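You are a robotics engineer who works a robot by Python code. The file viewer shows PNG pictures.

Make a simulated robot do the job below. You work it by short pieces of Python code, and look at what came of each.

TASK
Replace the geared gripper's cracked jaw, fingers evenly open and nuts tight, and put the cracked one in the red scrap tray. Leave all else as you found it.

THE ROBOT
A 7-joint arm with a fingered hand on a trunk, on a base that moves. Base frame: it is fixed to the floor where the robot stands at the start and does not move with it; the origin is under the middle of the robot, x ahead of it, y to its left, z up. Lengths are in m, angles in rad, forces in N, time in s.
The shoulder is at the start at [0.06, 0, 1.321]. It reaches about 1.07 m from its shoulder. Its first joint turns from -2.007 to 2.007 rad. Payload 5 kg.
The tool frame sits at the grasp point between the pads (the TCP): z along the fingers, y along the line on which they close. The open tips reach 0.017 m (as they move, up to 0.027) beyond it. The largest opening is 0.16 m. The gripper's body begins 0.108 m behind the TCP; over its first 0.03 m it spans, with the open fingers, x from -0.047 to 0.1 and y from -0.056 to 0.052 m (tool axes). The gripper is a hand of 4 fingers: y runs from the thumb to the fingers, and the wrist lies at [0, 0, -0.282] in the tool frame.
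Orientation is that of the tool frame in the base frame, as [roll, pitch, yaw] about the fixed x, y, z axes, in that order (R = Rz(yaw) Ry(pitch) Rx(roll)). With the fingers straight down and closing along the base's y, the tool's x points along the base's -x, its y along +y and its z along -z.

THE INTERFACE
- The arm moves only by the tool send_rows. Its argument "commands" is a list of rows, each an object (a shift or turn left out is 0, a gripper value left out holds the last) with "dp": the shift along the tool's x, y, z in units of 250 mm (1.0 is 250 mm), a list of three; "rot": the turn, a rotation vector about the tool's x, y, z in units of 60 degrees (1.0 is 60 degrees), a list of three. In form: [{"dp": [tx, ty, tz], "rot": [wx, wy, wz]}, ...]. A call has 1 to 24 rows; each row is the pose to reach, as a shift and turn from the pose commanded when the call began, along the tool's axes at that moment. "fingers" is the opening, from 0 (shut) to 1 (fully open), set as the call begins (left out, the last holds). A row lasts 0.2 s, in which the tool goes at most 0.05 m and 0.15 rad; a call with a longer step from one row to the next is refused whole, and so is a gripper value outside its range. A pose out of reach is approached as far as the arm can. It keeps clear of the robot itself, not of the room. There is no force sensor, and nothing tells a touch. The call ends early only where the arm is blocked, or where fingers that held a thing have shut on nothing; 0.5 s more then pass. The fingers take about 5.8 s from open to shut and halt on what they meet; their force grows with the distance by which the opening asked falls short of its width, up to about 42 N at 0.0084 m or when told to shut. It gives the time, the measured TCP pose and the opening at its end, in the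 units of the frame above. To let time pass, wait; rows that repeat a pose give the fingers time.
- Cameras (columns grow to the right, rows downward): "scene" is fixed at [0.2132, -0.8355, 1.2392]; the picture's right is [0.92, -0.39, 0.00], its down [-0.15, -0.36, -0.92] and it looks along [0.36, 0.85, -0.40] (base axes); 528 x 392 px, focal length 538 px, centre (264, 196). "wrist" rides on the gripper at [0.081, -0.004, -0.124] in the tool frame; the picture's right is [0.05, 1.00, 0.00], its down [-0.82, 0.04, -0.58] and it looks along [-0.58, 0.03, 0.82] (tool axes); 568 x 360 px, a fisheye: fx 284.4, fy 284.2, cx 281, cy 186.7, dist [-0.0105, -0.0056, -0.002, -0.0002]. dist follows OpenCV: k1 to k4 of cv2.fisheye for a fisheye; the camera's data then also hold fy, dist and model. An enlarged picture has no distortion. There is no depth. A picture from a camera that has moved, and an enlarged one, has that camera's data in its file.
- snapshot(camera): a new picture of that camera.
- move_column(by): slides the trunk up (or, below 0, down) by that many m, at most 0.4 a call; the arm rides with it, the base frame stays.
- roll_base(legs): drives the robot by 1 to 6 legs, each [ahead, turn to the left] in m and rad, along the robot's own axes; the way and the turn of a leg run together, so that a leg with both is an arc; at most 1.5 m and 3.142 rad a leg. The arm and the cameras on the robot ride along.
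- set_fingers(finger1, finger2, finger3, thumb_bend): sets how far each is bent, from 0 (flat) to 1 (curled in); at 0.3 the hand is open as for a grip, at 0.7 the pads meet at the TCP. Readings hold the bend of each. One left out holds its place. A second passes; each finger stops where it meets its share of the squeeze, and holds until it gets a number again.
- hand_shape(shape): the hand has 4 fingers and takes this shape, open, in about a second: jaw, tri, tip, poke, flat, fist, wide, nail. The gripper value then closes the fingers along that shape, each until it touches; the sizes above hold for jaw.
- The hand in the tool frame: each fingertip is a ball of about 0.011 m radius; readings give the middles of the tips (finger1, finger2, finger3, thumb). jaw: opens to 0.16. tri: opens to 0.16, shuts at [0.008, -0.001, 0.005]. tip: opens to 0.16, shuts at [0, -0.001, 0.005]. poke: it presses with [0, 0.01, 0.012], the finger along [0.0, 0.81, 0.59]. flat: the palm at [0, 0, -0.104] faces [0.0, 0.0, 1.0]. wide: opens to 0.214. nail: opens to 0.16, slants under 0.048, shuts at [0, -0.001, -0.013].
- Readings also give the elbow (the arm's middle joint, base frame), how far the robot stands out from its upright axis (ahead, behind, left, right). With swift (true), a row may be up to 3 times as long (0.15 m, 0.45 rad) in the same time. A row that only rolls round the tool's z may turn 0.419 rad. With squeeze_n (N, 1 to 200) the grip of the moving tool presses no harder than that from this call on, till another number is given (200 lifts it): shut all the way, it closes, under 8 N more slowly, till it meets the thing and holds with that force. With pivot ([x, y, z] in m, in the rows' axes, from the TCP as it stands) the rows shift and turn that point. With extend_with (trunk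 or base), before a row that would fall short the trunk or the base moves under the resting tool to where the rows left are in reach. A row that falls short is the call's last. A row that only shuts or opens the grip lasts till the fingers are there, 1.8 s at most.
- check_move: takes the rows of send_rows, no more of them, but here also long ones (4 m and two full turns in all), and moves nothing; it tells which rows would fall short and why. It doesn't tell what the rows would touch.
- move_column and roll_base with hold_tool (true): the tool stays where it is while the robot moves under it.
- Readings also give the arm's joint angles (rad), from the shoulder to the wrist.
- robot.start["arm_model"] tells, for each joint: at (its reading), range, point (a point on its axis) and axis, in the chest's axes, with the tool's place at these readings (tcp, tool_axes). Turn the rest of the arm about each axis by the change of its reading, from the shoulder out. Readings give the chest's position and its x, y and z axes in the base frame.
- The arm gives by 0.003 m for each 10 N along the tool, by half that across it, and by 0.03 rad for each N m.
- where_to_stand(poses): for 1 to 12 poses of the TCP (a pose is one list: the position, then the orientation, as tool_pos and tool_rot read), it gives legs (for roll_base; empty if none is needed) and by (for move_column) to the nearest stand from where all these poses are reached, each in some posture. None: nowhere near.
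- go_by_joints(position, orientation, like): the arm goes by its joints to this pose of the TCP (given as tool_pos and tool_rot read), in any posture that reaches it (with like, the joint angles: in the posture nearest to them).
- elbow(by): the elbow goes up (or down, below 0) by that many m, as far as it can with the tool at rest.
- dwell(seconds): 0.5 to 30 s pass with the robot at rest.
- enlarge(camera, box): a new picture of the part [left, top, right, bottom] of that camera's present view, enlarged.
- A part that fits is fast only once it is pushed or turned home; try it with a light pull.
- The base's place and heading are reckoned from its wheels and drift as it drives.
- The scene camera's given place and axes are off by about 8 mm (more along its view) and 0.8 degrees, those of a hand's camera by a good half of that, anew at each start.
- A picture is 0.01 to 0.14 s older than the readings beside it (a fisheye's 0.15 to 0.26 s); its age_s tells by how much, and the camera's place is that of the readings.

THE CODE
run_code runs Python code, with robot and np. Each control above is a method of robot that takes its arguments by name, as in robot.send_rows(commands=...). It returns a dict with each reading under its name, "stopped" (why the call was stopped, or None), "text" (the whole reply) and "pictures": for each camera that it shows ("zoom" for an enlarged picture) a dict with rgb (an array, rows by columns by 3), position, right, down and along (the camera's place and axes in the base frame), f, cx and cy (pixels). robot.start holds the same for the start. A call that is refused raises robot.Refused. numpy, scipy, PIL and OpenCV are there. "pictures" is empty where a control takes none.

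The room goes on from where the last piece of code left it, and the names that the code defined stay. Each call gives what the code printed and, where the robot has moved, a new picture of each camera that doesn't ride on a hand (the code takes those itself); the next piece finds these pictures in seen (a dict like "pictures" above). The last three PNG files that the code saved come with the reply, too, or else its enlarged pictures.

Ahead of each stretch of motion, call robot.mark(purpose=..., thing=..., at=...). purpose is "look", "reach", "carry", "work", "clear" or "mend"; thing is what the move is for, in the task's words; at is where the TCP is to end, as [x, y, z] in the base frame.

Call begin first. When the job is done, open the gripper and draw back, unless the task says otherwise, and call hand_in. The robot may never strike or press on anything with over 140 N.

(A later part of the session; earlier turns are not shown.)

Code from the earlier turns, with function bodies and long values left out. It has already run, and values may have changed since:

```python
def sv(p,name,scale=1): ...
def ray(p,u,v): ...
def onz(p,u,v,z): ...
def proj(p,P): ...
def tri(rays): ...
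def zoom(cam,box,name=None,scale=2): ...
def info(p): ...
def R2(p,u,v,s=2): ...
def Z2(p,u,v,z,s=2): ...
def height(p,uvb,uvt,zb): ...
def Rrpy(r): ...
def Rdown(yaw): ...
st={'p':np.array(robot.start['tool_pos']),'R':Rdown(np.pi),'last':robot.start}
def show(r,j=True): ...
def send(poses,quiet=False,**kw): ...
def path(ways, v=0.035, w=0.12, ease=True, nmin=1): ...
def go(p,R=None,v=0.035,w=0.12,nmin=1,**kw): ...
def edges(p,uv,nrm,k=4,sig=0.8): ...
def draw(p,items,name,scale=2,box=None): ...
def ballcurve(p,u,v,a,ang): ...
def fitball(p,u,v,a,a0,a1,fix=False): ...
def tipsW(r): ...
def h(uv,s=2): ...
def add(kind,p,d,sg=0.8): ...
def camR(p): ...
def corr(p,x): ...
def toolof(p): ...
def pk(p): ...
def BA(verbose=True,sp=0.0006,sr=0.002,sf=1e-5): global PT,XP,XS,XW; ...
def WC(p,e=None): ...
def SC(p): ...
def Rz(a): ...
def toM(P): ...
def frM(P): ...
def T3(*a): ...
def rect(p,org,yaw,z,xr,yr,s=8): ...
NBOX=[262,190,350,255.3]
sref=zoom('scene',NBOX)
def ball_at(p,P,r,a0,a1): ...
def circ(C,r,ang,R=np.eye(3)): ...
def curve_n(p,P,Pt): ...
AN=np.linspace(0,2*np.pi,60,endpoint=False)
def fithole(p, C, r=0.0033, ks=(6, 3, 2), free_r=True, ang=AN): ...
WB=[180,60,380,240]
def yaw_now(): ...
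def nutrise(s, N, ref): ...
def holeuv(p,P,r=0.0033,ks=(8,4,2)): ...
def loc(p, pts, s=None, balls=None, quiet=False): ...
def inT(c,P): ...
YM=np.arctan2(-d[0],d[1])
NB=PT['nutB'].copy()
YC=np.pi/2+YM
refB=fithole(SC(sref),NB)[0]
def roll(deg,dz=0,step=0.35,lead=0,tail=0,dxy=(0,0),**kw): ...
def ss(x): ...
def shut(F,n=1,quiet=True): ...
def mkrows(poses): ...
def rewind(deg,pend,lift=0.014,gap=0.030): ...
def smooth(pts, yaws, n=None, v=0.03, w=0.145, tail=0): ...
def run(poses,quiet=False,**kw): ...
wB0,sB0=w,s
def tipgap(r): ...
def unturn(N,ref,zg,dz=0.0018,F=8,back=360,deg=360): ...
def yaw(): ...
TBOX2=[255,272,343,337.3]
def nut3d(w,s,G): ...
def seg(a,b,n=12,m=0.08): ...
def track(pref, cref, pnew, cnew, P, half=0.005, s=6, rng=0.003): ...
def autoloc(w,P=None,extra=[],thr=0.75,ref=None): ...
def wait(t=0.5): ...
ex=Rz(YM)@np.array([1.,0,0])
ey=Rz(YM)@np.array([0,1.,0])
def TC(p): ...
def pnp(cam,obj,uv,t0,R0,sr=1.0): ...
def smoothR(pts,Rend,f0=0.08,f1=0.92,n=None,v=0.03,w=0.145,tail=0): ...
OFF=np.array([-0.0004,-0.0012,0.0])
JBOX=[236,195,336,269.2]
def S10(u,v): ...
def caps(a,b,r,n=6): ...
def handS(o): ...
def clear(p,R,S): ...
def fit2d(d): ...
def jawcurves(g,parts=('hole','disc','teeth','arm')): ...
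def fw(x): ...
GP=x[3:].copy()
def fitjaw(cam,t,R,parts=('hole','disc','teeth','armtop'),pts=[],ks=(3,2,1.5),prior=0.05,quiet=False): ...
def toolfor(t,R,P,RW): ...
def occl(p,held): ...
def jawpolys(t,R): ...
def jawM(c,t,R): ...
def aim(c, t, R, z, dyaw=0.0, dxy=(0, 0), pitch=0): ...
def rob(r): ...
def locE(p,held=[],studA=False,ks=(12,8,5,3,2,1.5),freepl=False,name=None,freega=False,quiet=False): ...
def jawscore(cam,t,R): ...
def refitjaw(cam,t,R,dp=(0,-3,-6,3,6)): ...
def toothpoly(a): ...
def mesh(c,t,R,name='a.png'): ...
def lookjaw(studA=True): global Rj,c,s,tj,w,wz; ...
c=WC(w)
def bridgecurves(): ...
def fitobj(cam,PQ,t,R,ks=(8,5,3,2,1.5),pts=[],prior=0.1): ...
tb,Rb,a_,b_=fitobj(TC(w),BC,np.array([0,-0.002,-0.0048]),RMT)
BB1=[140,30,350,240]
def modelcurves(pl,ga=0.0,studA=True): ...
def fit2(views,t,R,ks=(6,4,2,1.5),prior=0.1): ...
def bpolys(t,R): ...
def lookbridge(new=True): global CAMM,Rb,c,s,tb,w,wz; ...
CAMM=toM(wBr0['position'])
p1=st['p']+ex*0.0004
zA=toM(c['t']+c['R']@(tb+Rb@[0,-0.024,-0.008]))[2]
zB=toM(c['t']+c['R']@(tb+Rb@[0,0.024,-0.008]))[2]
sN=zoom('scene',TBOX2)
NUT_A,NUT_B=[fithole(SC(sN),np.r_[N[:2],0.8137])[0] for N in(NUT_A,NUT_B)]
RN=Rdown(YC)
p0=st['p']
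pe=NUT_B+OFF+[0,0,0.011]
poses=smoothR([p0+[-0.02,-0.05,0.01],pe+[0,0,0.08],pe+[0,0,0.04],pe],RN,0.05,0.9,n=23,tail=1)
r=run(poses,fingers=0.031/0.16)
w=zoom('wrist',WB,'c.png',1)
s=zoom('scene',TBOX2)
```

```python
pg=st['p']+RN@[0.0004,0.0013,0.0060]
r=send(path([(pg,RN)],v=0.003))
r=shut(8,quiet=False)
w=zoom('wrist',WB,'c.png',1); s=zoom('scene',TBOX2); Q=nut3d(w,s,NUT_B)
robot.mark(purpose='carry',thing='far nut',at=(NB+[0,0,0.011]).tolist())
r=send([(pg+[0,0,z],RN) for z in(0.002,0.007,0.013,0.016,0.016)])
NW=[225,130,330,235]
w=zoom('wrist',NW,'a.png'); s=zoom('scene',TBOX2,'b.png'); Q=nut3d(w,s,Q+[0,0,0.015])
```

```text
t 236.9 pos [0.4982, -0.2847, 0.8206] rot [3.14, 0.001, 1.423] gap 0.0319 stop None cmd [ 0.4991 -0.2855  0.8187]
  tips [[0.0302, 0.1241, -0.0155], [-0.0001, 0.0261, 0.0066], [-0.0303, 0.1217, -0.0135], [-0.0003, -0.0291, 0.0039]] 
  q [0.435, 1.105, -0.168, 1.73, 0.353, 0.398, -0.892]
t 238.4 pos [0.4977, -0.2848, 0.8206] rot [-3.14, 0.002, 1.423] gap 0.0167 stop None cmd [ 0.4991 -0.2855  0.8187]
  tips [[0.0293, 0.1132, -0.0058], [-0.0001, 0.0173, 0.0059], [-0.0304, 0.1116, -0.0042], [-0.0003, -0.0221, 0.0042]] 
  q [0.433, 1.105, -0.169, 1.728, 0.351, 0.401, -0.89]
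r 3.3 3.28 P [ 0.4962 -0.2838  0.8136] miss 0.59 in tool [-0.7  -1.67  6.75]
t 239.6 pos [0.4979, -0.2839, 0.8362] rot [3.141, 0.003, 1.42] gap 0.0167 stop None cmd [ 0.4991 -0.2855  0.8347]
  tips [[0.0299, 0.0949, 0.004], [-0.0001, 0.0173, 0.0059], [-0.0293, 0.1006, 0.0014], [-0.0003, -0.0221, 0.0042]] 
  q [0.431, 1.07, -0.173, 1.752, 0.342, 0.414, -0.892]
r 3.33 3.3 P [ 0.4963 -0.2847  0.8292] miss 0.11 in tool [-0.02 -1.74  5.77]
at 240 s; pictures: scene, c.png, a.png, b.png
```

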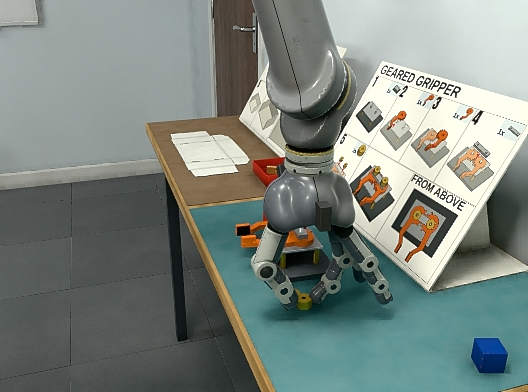

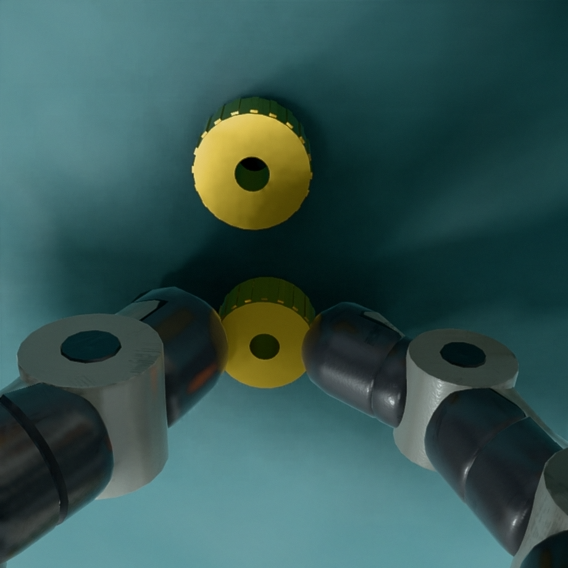

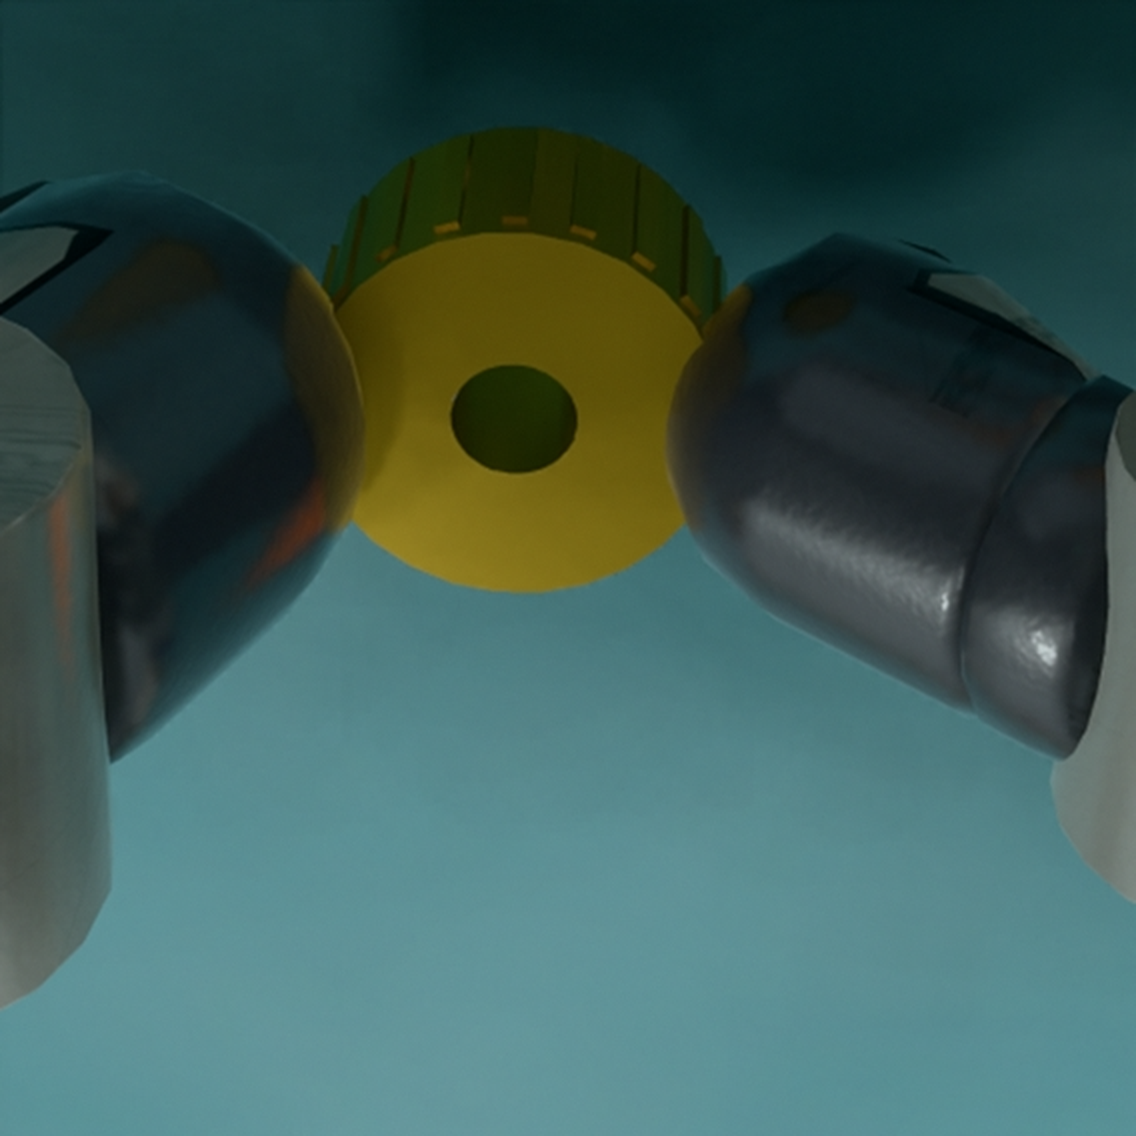

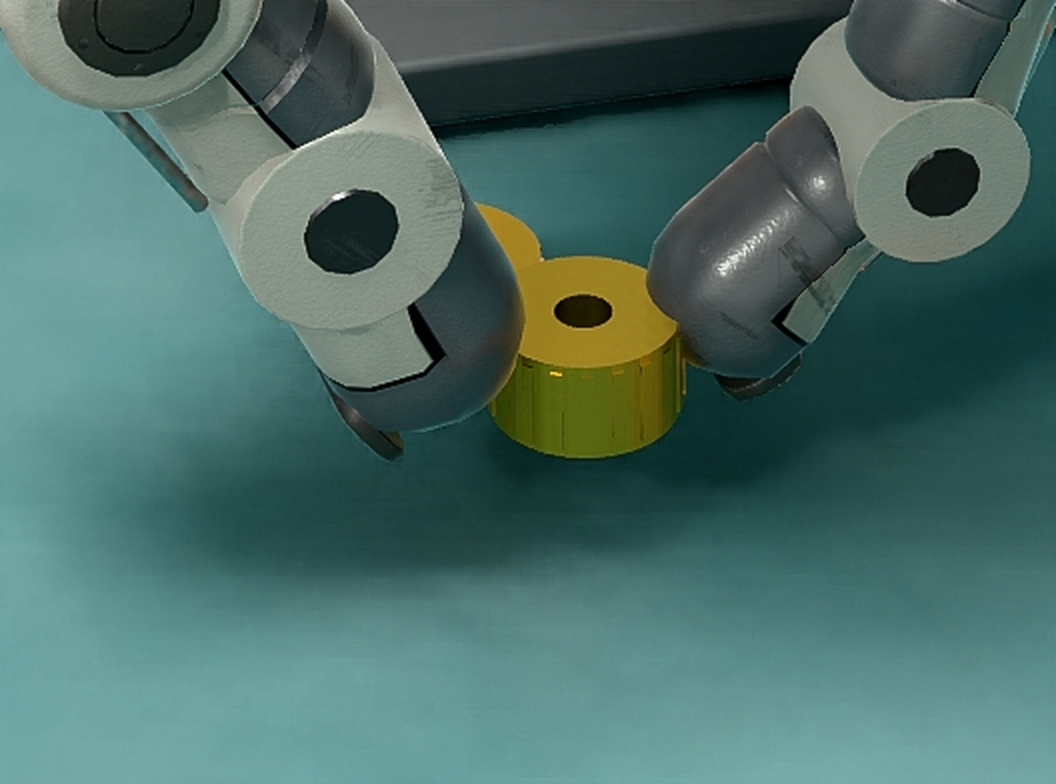

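```python
def arcs(L):
    P=[];Q=[]
    for z,r_,a0,a1_,n in L:
        a=np.radians(np.linspace(a0,a1_,n)); P.append(circ([0,0,z],r_,a)); Q.append(circ([0,0,z],r_,a+.01))
    return np.vstack(P)/1000,np.vstack(Q)/1000
# nut frame: z up, x toward the wrist camera
def nutcurves(Rn=11.2,Hn=12.0): return arcs([(0,3.29,0,350,36),(0,Rn,-45,45,24),(0,Rn,135,225,24),(-Hn,Rn+0.05,-45,45,24)])
RNT=np.diag([1.,-1,-1])
# check the method on the seated nut of the earlier picture
cc=WC(wB0)
for Rn in(11.15,11.25):
    t_,R_,a_,b_=fitobj(TC(wB0),nutcurves(Rn),cc['R'].T@(NB-cc['t']),RNT,ks=(3,2,1.5)); print('seated',(t_*1000).round(2),np.degrees(R_[:2,2]).round(2),a_,b_)
    tn,Rn_,a_,b_=fitobj(TC(w),nutcurves(Rn),np.array([0,-0.0017,0.006]),RNT); print('held',(tn*1000).round(2),np.degrees(Rn_[:2,2]).round(2),a_,b_)
```

```text
seated [-2.47 -0.09  9.61] [-0.06 -0.04] 97 106
held [-1.25 -1.8   7.82] [-0.03 -2.1 ] 69 108
seated [-3.08 -0.07 10.59] [-0.18 -0.06] 92 106
held [-1.88 -1.8   8.84] [-0.23 -2.11] 70 107
at 240 s; pictures: none, as the robot has not moved
```

```python
NC=nutcurves(10.97)
tn,Rn_,a_,b_=fitobj(TC(w),NC,np.array([0,-0.0017,0.006]),RNT); print('held',(tn*1000).round(2),np.degrees(Rn_[:2,2]).round(2),a_,b_)
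YHI=4.09; Rh=Rdown(YHI); nb=tn+Rn_@[0,0,-0.012]
pe=frM([0,48,17.5])-Rh@nb+OFF; p0=st['p']
poses=smooth([p0+[0,0,0.10],p0+[0.0,0.02,0.11],pe+[0,0,0.05],pe+[0,0,0.03],pe],(YHI-yaw(),0.08,0.97),tail=2)
for p,R in poses[::2]: print(toM(p).round(0),toM(p+R@[0.03,0.095,0.015]).round(0))
r=run(poses)
w=zoom('wrist',[170,30,400,240],'a.png'); wz=zoom('wrist',NW,'c.png',1); s=zoom('scene',NBOX,'b.png')
```

```text
held [-0.16 -1.8   6.04] [ 0.29 -2.07] 102 108
[ -35. -131.  -15.] [  60. -101.  -30.]
[ -35. -130.   11.] [ 58. -95.  -4.]
[ -34. -122.   43.] [ 46. -62.  28.]
[ -32. -103.   63.] [ 29. -24.  48.]
[-27. -76.  74.] [ 9. 17. 59.]
[-21. -44.  79.] [-13.  55.  64.]
[-14. -12.  77.] [-34.  86.  62.]
[-8. 16. 72.] [-55. 104.  57.]
[-4. 35. 63.] [-73. 107.  48.]
[-2. 45. 52.] [-88.  95.  37.]
[-2. 47. 40.] [-98.  71.  25.]
[-2. 47. 36.] [-100.   64.   21.]
[-2. 47. 36.] [-100.   64.   21.]
t 245.3 pos [0.5594, -0.1125, 0.8898] rot [3.141, 0.002, -2.198] gap 0.0167 stop None cmd [ 0.5585 -0.114   0.8891]
  tips [[0.0299, 0.0949, 0.004], [-0.0001, 0.0173, 0.0059], [-0.0293, 0.1006, 0.0014], [-0.0003, -0.0221, 0.0042]] 
  q [0.429, 0.941, 0.246, 1.852, -0.635, 0.475, -2.44]
at 245 s; pictures: scene, a.png, c.png, b.png
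```

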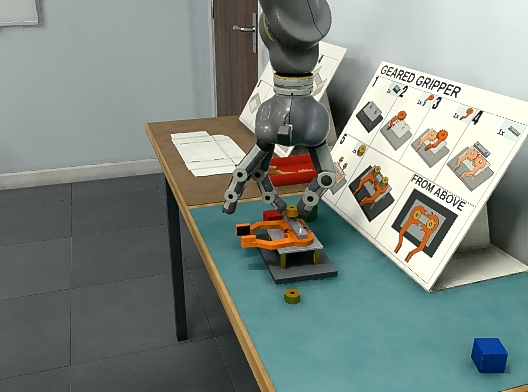

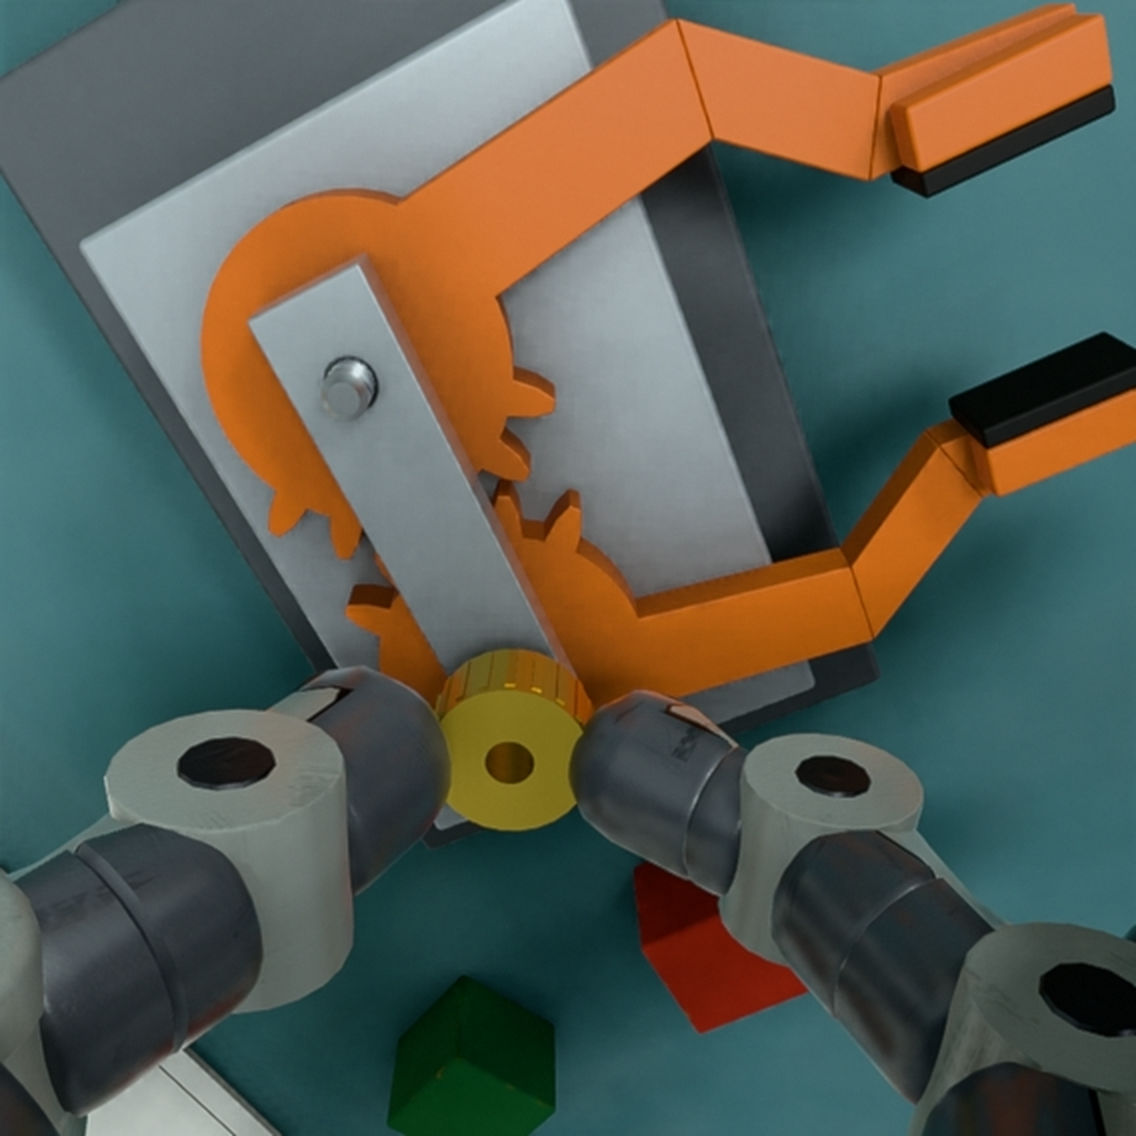

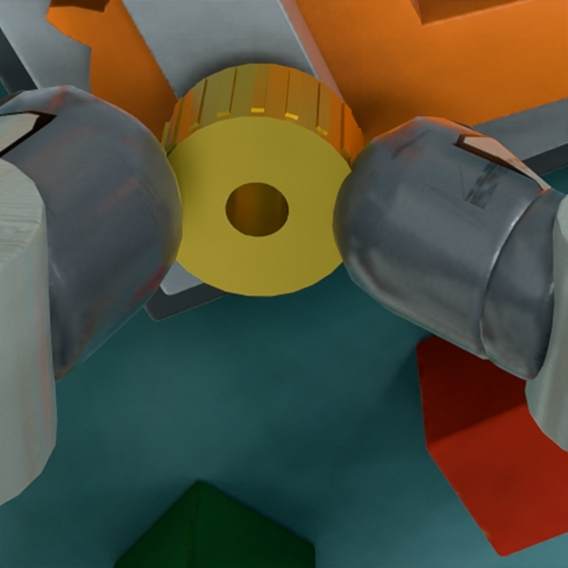

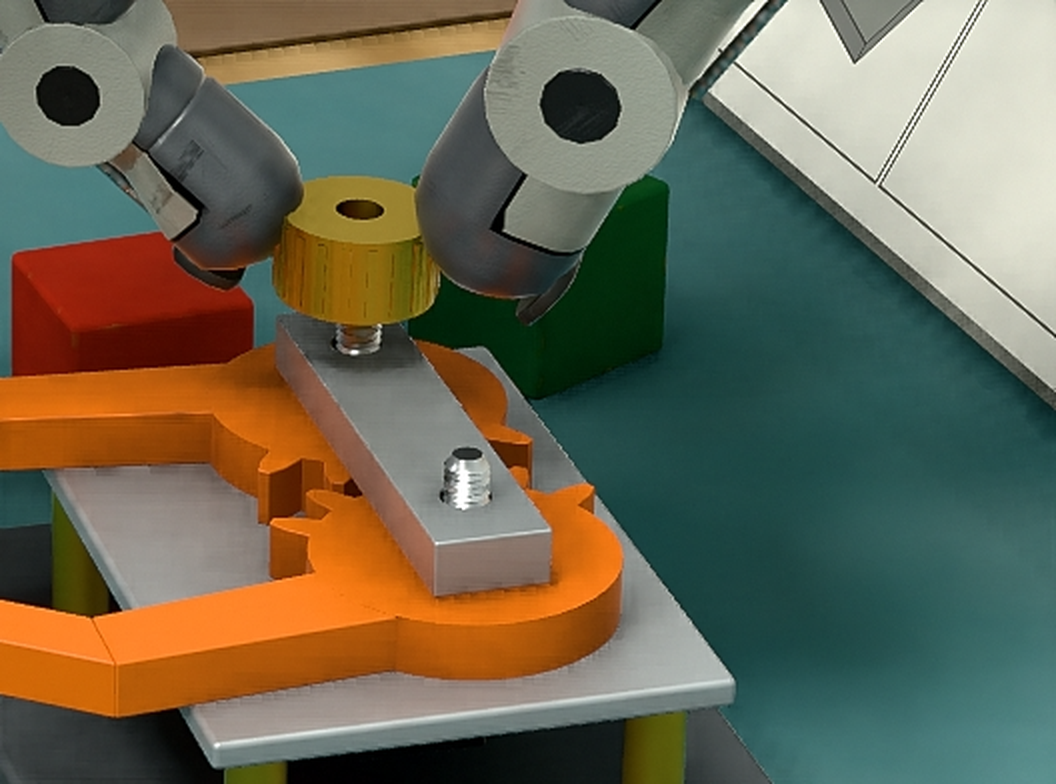

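```python
_mc2=modelcurves; NJ=np.array([0.21,0.26,np.radians(-0.48)])
def modelcurves(pl,ga=0.0,studA=True):
    P,Q,Wt=_mc2(pl,ga,studA); return np.vstack([JPQ[0],P]),np.vstack([JPQ[1],Q]),np.r_[np.full(len(JPQ[0]),0.6),Wt]
JPQ=[frM(X*1000@Rz(NJ[2]).T+[NJ[0],NJ[1],0]) for X in jawcurves(GP,('disc','teeth','arm'))]
NW1=[170,30,400,240]
def npolys(t,R): return [t+np.vstack([circ([0,0,0],0.0116,AN),circ([0,0,-0.012],0.0116,AN)])@R.T]
def looknut(ys,new=True,other=None):
    global w,wz,s,c,tn,Rn_,CAMM
    if new: w=zoom('wrist',NW1,'a.png',1); wz=zoom('wrist',NW); s=zoom('scene',NBOX,'b.png')
    CAMM=toM(w['position']); c0=WC(w,np.zeros(6))
    tn,Rn_,a_,b_=fitobj(TC(wz),NC,tn,Rn_); print('wrist only',(tn*1000).round(2),'tilt',np.degrees(Rn_[:2,2]).round(2),a_,b_)
    held=npolys(tn,Rn_)+bpolys(c0['R'].T@(frM([0,24,8.4])-c0['t']),c0['R'].T@Rz(YM))
    if other is not None: held+=npolys(c0['R'].T@(other-c0['t']),c0['R'].T)
    c=locE(w,held,freega=True)
    t,R=c['t']+c['R']@tn,c['R']@Rn_; print(' wrist: top',(toM(t)-[0,ys,20.4]).round(2),'bottom',(toM(t+R@[0,0,-0.012])-[0,ys,8.4]).round(2))
    cs=SC(s); d=R.T@(cs['position']-t); az=np.degrees(np.arctan2(d[1],d[0]))
    t,R,a_,b_=fit2([(WC(wz),NC),(cs,arcs([(0,3.27,0,350,36),(0,10.97,az-35,az+35,16),(0,10.97,az+145,az+215,16),(-12,11.02,az-45,az+45,20)]))],t,R)
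    tn,Rn_=c['R'].T@(t-c['t']),c['R'].T@R
    print(' both: top',(toM(t)-[0,ys,20.4]).round(2),'bottom',(toM(t+R@[0,0,-0.012])-[0,ys,8.4]).round(2),a_,b_,'in hand',(tn*1000).round(2))
    return toM(t+R@[0,0,-0.012])-[0,ys,8.4]
e=looknut(48,False)
```

```text
wrist only [-0.05 -1.8   5.85] tilt [ 0.19 -2.07] 101 108
tool-cmd [ 0.06  1.62 -0.89] e [ 0.0015  0.0007 -0.0009 -0.0004 -0.0001  0.0018] inliers 289 / 291 ga 0.19
 wrist: top [-0.1   0.03  8.39] bottom [-0.47  0.28  8.4 ]
 both: top [0.02 0.29 7.88] bottom [-0.33  0.57  7.89] 131 196 in hand [-0.34 -1.78  6.36]
at 245 s; pictures: none, as the robot has not moved
```

```python
p1=st['p']+ex*0.0004-ey*0.0002
r=send([(p1-[0,0,z],st['R']) for z in(0.001,0.002,0.003,0.004,0.0048,0.0048,0.0048)])
e=looknut(48); print(nutrise(s,NB,refB))
```

```text
t 246.8 pos [0.559, -0.1135, 0.8856] rot [-3.14, 0.002, -2.198] gap 0.0153 stop None cmd [ 0.5589 -0.1143  0.8843]
  tips [[0.0299, 0.0949, 0.004], [0.0006, 0.0184, 0.0072], [-0.0293, 0.1006, 0.0014], [0.0, -0.0205, 0.0037]] 
  q [0.428, 0.951, 0.244, 1.845, -0.637, 0.469, -2.438]
wrist only [-0.36 -0.68  6.24] tilt [0.1 0.2] 105 107
tool-cmd [ 0.62  1.03 -0.2 ] e [-0.0001  0.     -0.001  -0.001  -0.0004  0.0014] inliers 283 / 290 ga 0.19
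 wrist: top [0.1  0.11 3.89] bottom [0.16 0.13 3.89]
 both: top [0.09 0.11 3.92] bottom [0.14 0.12 3.92] 174 194 in hand [-0.35 -0.68  6.22]
{'rise': np.float64(3.995), 'side': 0.002, 'e': 0.031}
at 247 s; pictures: scene, a.png, b.png
```

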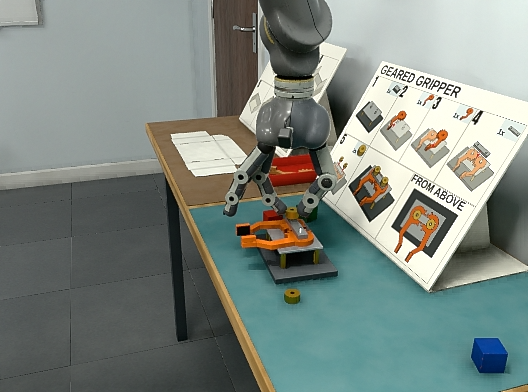

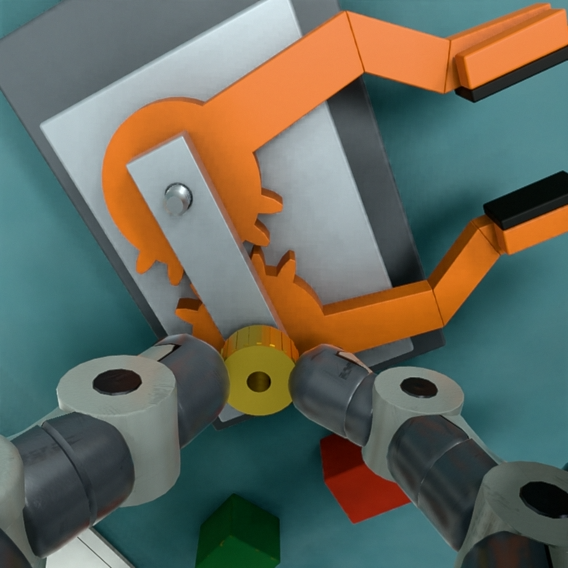

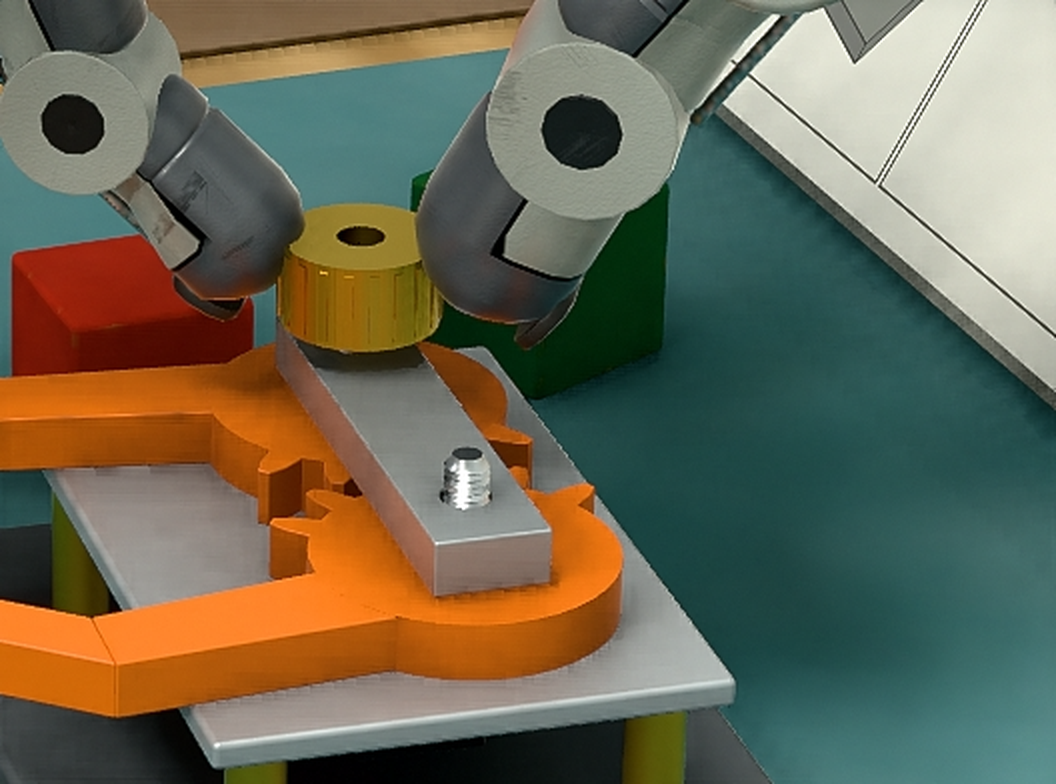

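```python
print(st['p'], yaw())
print({k:v for k,v in st['last'].items() if k not in ('pictures','text')})
```

```text
[ 0.55890975 -0.11430102  0.884318  ] -2.193185307179587
{'stopped': None, 'time': 246.8, 'tool_pos': [0.559, -0.1135, 0.8856], 'tool_rot': [-3.14, 0.002, -2.198], 'finger_gap': 0.0153, 'shape': 'tip', 'bend': [0.27, 0.66, 0.21, 0.65], 'fingertips': [[0.0299, 0.0949, 0.004], [0.0006, 0.0184, 0.0072], [-0.0293, 0.1006, 0.0014], [0.0, -0.0205, 0.0037]], 'joint angles': [0.428, 0.951, 0.244, 1.845, -0.637, 0.469, -2.438], 'elbow': [0.3708, -0.1299, 1.5135], "joints allow a turn about the tool's z of": [6.283, -0.873], 'trunk travel left (down, up)': [-0.93, 0.06], 'robot x, y, heading': [0.0054, -0.0001, -0.001], 'stands out': [0.631, 0.302, 0.345, 0.345], 'chest position': [0.0001, -0.0003, 1.3213], 'chest axes': [[1.0, 0.0002, -0.0001], [-0.0002, 1.0, -0.0002], [0.0001, 0.0002, 1.0]]}
at 247 s; pictures: none, as the robot has not moved
```

```python
robot.mark(purpose="work",thing="far nut",at=[float(x) for x in (NB+[0,0,0.0085])])
r=roll(-375,dz=-0.001,step=0.33,tail=1)
s=zoom('scene',NBOX,'b.png'); print(nutrise(s,NB,refB))
w=zoom('wrist',NW1,'a.png',1)
```

```text
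t 251.5 pos [0.5588, -0.1112, 0.8841] rot [3.14, 0.0, -2.455] gap 0.014 stop None cmd [ 0.5589 -0.1143  0.8833]
  tips [[0.0299, 0.0949, 0.004], [0.0004, 0.0173, 0.0071], [-0.0293, 0.1006, 0.0014], [0.0, -0.0205, 0.0037]] 
  q [-0.545, 1.323, -0.977, 1.843, 1.159, 1.107, 2.541]
{'rise': np.float64(2.95), 'side': -0.007, 'e': 0.019}
at 252 s; pictures: scene, b.png, a.png
```

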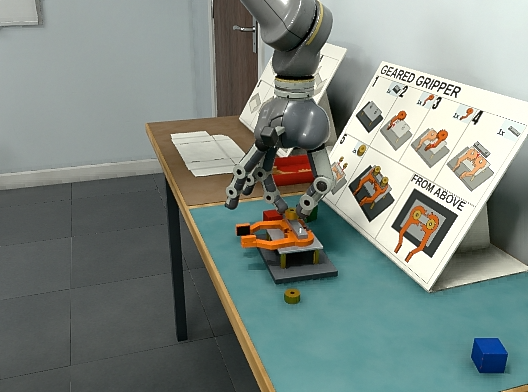

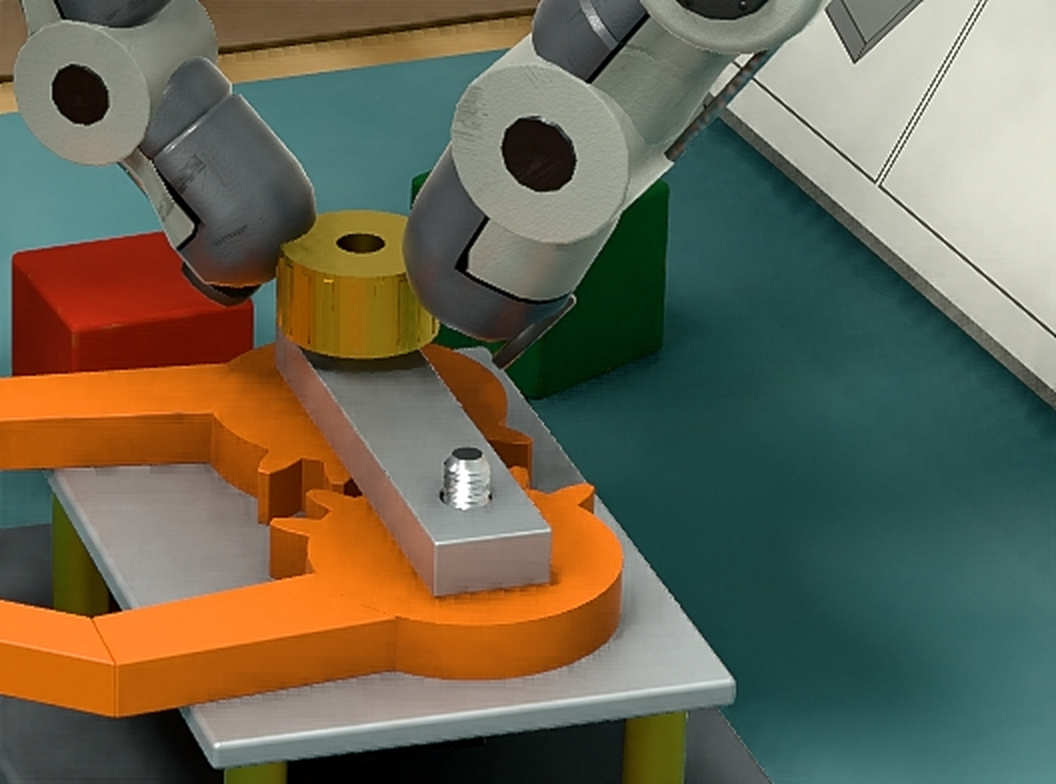

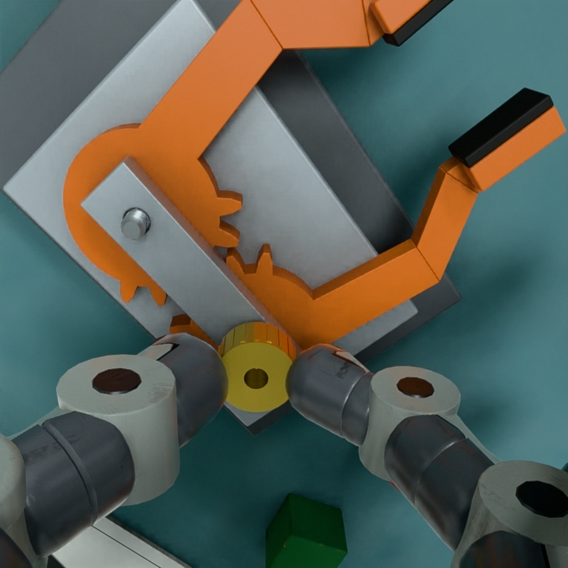

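```python
robot.mark(purpose="work",thing="far nut",at=[float(x) for x in (NB+[0,0,0.0075])])
for k,(back,fw) in enumerate([(380,-383),(383,-383)]):
    r=rewind(back,NB+OFF+[0,0,0.0075],lift=0.0)
    if r['stopped']: break
    r=shut(8); print('gap',r['finger_gap'])
    r=roll(fw,step=0.33,tail=1)
    if r['stopped']: break
    s=zoom('scene',NBOX,'b.png'); print(nutrise(s,NB,refB), yaw())
w=zoom('wrist',NW1,'a.png',1)
```

```text
gap 0.0171
t 263.6 pos [0.5604, -0.1121, 0.8822] rot [-3.141, 0.005, -2.516] gap 0.017 stop None cmd [ 0.5598 -0.1147  0.8815]
  tips [[0.0297, 0.0954, 0.0046], [0.0004, 0.0182, 0.0059], [-0.031, 0.0959, 0.0037], [0.0004, -0.0205, 0.0044]] 
  q [-0.55, 1.337, -0.984, 1.841, 1.176, 1.115, 2.592]
{'rise': np.float64(1.917), 'side': -0.038, 'e': 0.016} -2.5073445725385666
gap 0.0182
t 275.8 pos [0.5604, -0.1126, 0.8822] rot [-3.14, -0.001, -2.51] gap 0.0182 stop None cmd [ 0.5598 -0.1147  0.8815]
  tips [[0.03, 0.1006, 0.0029], [-0.0009, 0.0193, 0.0061], [-0.0294, 0.0946, 0.0033], [0.0, -0.0206, 0.0036]] 
  q [-0.555, 1.346, -0.993, 1.838, 1.171, 1.126, 2.59]
{'rise': np.float64(0.842), 'side': -0.035, 'e': 0.017} -2.5073445725385666
at 276 s; pictures: scene, b.png, a.png
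```

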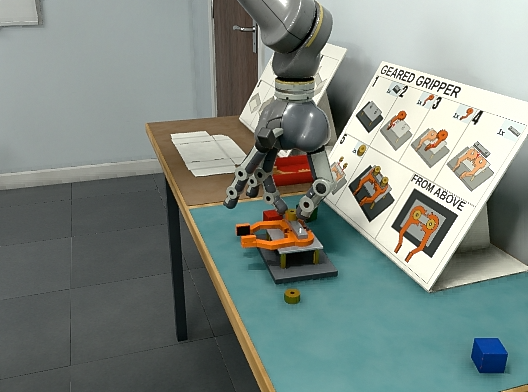

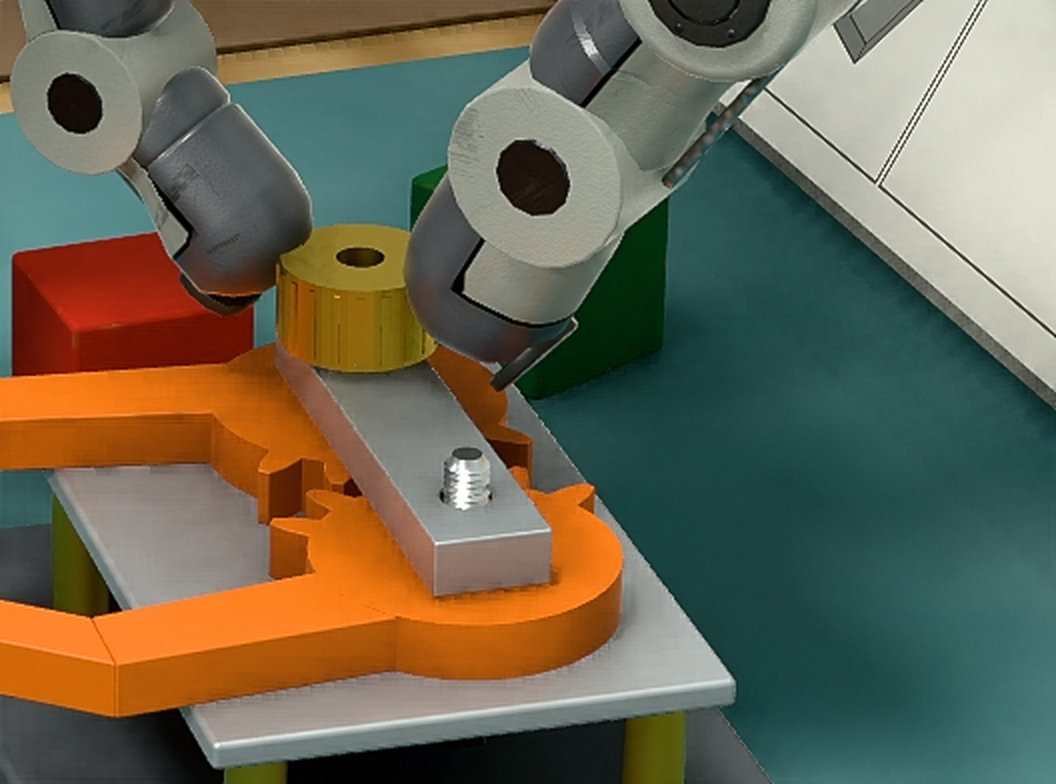

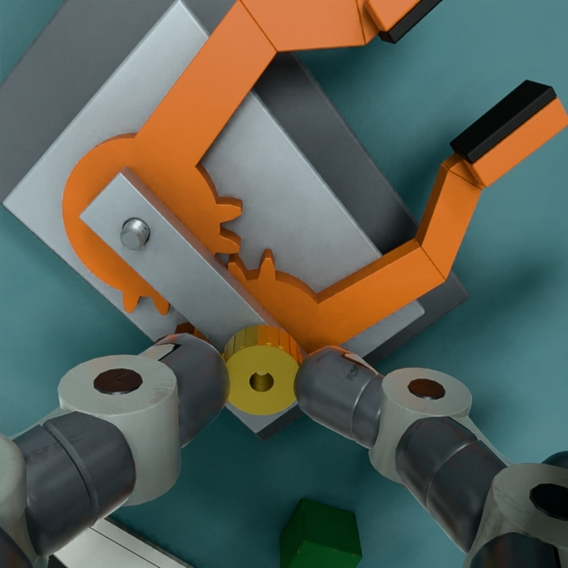

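```python
robot.mark(purpose="work",thing="far nut",at=[float(x) for x in (NB+[0,0,0.0075])])
r=rewind(365,NB+OFF+[0,0,0.0073],lift=0.0)
r=shut(8); print('gap',r['finger_gap'])
r=roll(-282,step=0.33,tail=1)
s=zoom('scene',NBOX,'b.png'); print(nutrise(s,NB,refB), yaw())
w=zoom('wrist',NW1,'a.png',1)
sJ0=zoom('scene',JBOX,'c.png')
```

```text
gap 0.0193
t 286.7 pos [0.5594, -0.1133, 0.8825] rot [-3.139, 0.005, -1.059] gap 0.0178 stop None cmd [ 0.5598 -0.1147  0.8813]
  tips [[0.0306, 0.0997, 0.0026], [0.0003, 0.0179, 0.0057], [-0.0298, 0.0996, 0.0026], [-0.0002, -0.0193, 0.0038]] 
  q [-0.414, 1.18, -0.794, 1.838, 1.051, 0.89, 1.257]
{'rise': np.float64(5.147), 'side': -0.338, 'e': 0.336} -1.0587212933832753
at 287 s; pictures: scene, b.png, a.png, c.png
```

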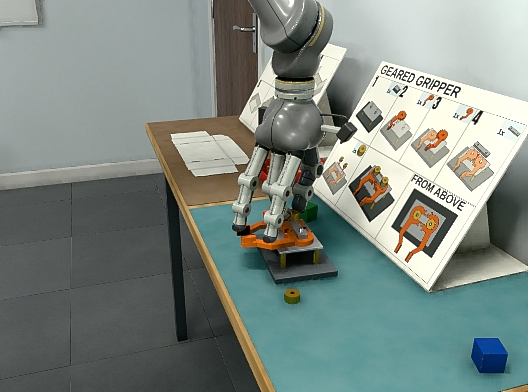

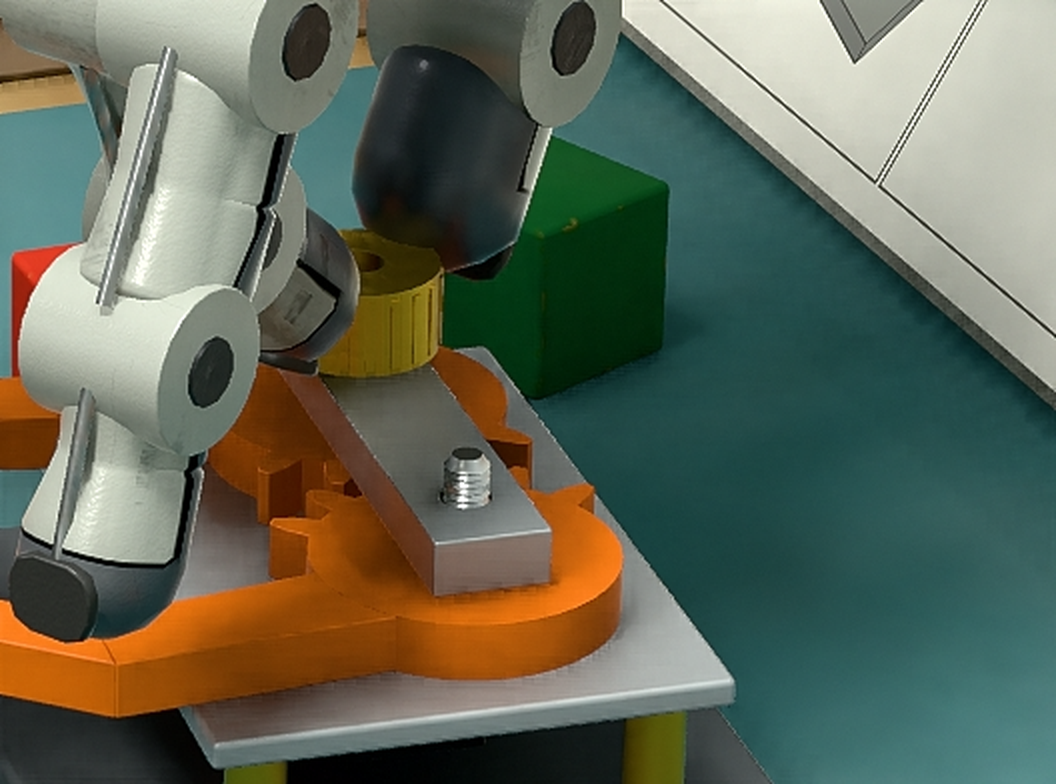

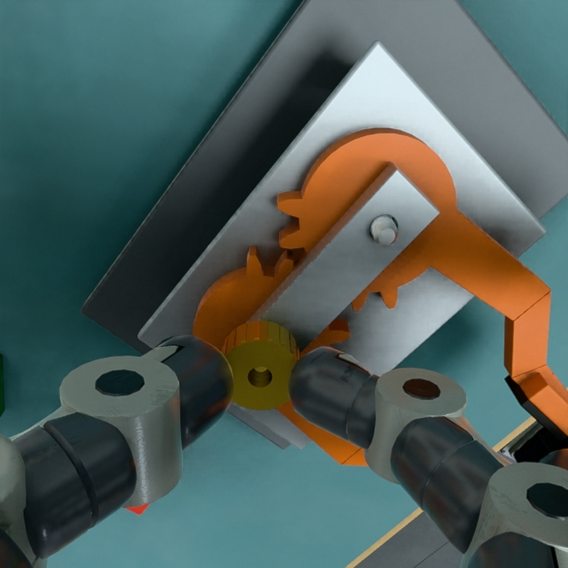

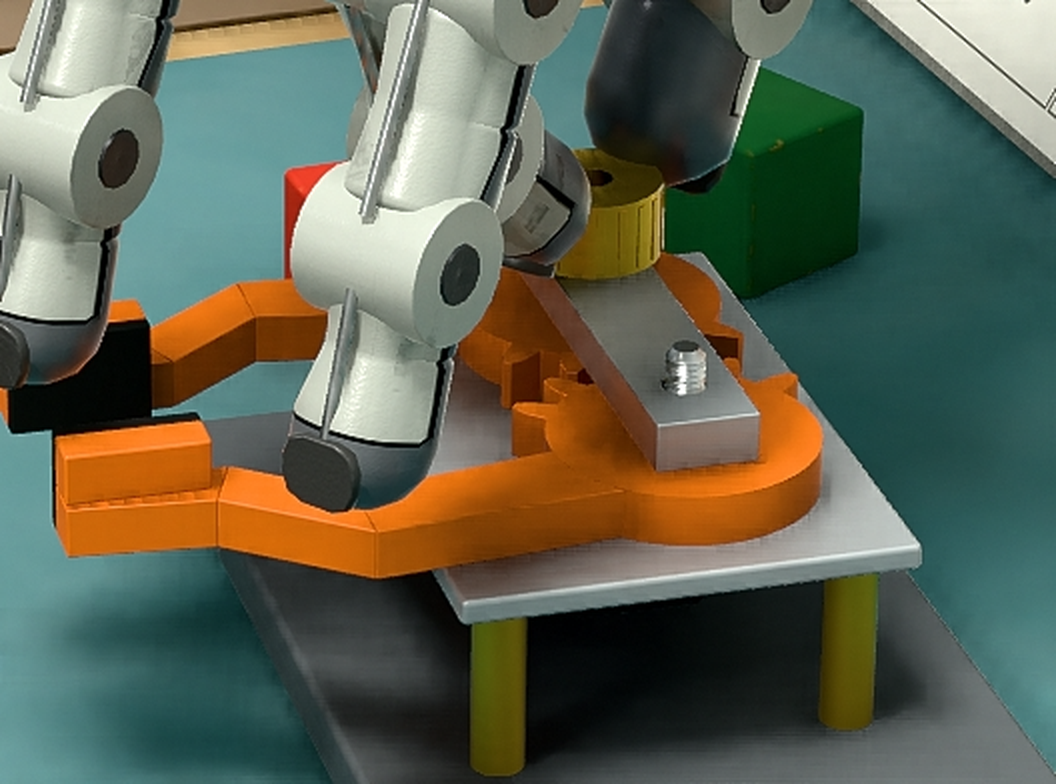

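```python
robot.mark(purpose="work",thing="far nut",at=[float(x) for x in (NB+[0,0,0.0025])])
r=rewind(np.degrees(YC+0.70-yaw()),NB+OFF+[0,0,0.0022],lift=0.005)
r=shut(22,quiet=False)
w0=zoom('wrist',NW,'c.png',1)
r=roll(-80,step=0.14,tail=2)
s=zoom('scene',NBOX,'b.png'); print(nutrise(s,NB,refB), yaw())
w=zoom('wrist',NW,'a.png',1)
```

```text
t 292.1 pos [0.5596, -0.1134, 0.8754] rot [3.14, -0.003, 2.121] gap 0.018 stop None cmd [ 0.5598 -0.1147  0.8762]
  tips [[0.0296, 0.1121, -0.0047], [-0.0004, 0.0176, 0.0061], [-0.0301, 0.1125, -0.0054], [0.0, -0.0191, 0.0031]] 
  q [0.119, 0.96, -0.127, 1.829, 0.192, 0.428, -1.133]
t 294.9 pos [0.5592, -0.1134, 0.8754] rot [3.14, -0.004, 0.729] gap 0.0174 stop None cmd [ 0.5598 -0.1147  0.8762]
  tips [[0.0297, 0.0994, 0.0038], [-0.0004, 0.0176, 0.0061], [-0.03, 0.0989, 0.0027], [0.0, -0.0191, 0.0031]] 
  q [-0.122, 1.014, -0.417, 1.834, 0.71, 0.553, -0.197]
{'rise': np.float64(8.014), 'side': 0.01, 'e': 0.0} 0.725906164284821
at 295 s; pictures: scene, c.png, b.png, a.png
```

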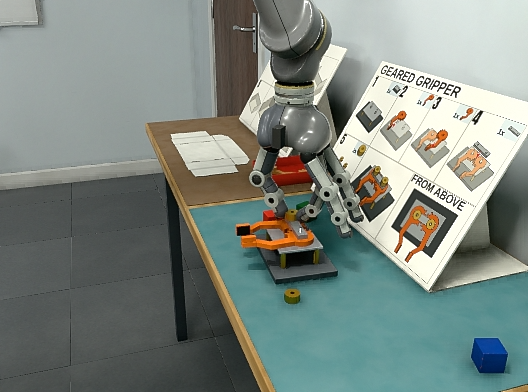

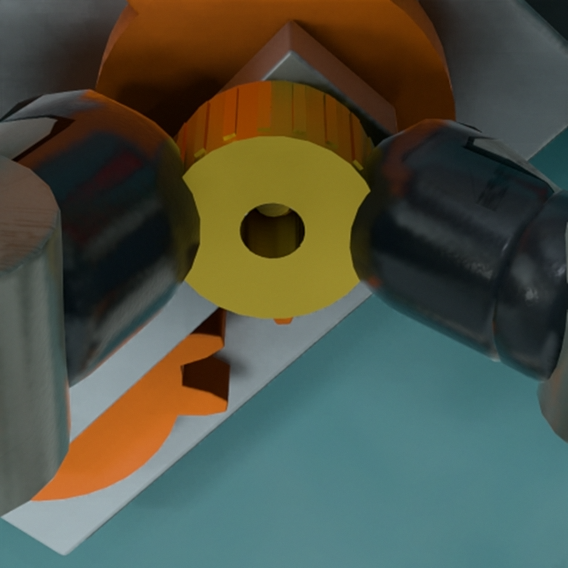

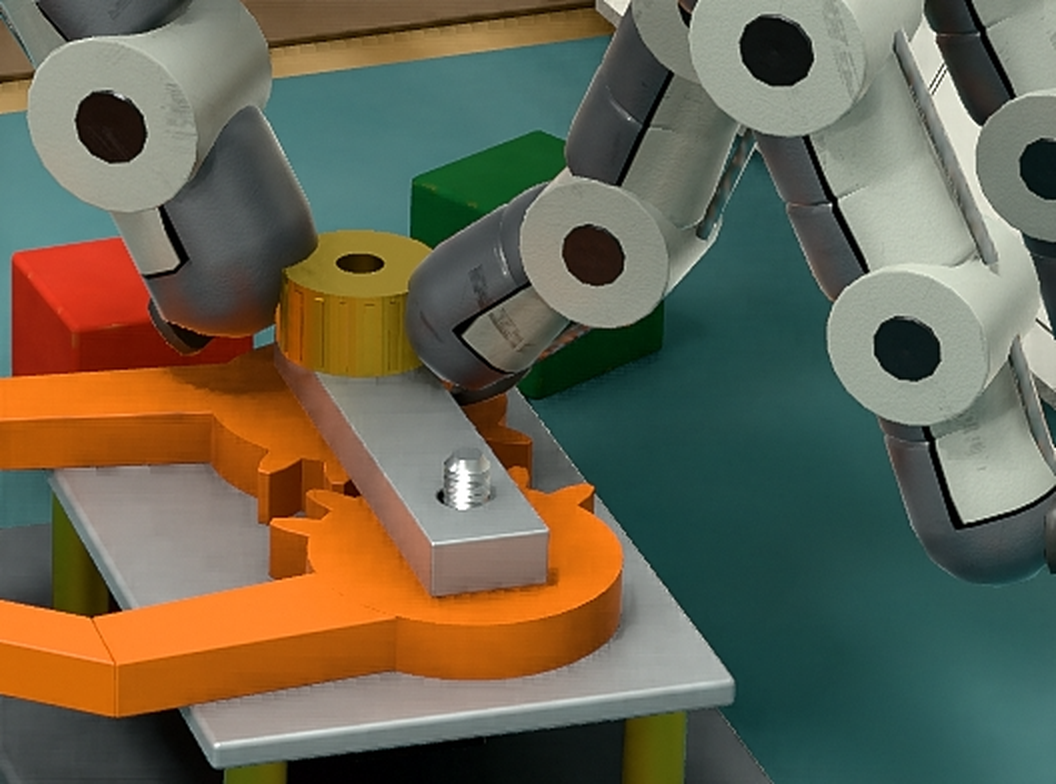

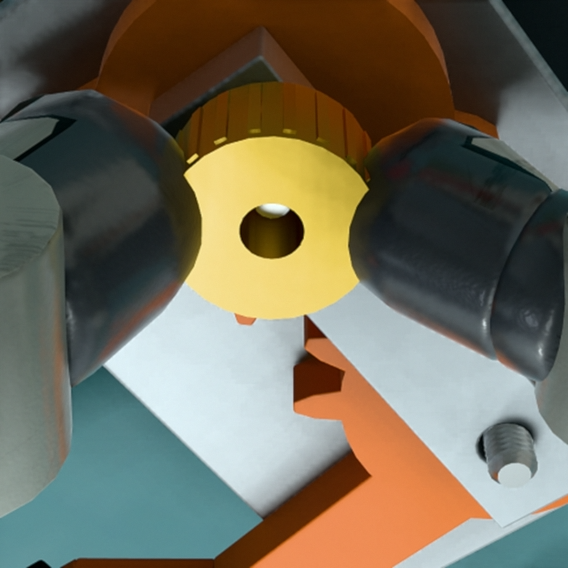

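```python
def nutrise0(s,N,ref,dz=0.0):
    p=SC(s); P,rr,e=fithole(p,N+[0,0,dz],ks=(3,2))
    o=p['position']; d=P-o; d0=ref-o; t=np.linalg.norm(d0[:2])/np.linalg.norm(d[:2]); Q=o+t*d
    return dict(rise=round(float(Q[2]-ref[2])*1000,3),side=round(float((Q-ref)@p['right'])*1000,3),e=round(e,3),r=round(float(rr),3))
for i in range(3):
    s=zoom('scene',NBOX); print(nutrise0(s,NB,refB))
print('ref',nutrise0(sref,NB,refB))
from PIL import Image
def crop(p,box,k=8): return Image.fromarray(np.asarray(p['rgb']).astype(np.uint8)).crop(box).resize(((box[2]-box[0])*k,(box[3]-box[1])*k),Image.BICUBIC)
bx=(130,105,230,200)
im=Image.new('RGB',(1400,665)); im.paste(crop(sref,bx,7),(0,0)); im.paste(crop(s,bx,7),(700,0)); im.save('a.png')
sv(sref,'b.png',2)
sB1=s
```

```text
{'rise': -0.078, 'side': -0.034, 'e': 0.004, 'r': 3.245}
{'rise': -0.078, 'side': -0.034, 'e': 0.004, 'r': 3.245}
{'rise': -0.078, 'side': -0.034, 'e': 0.004, 'r': 3.245}
ref {'rise': -0.0, 'side': 0.005, 'e': 0.009, 'r': 3.238}
at 295 s; pictures: a.png, b.png
```

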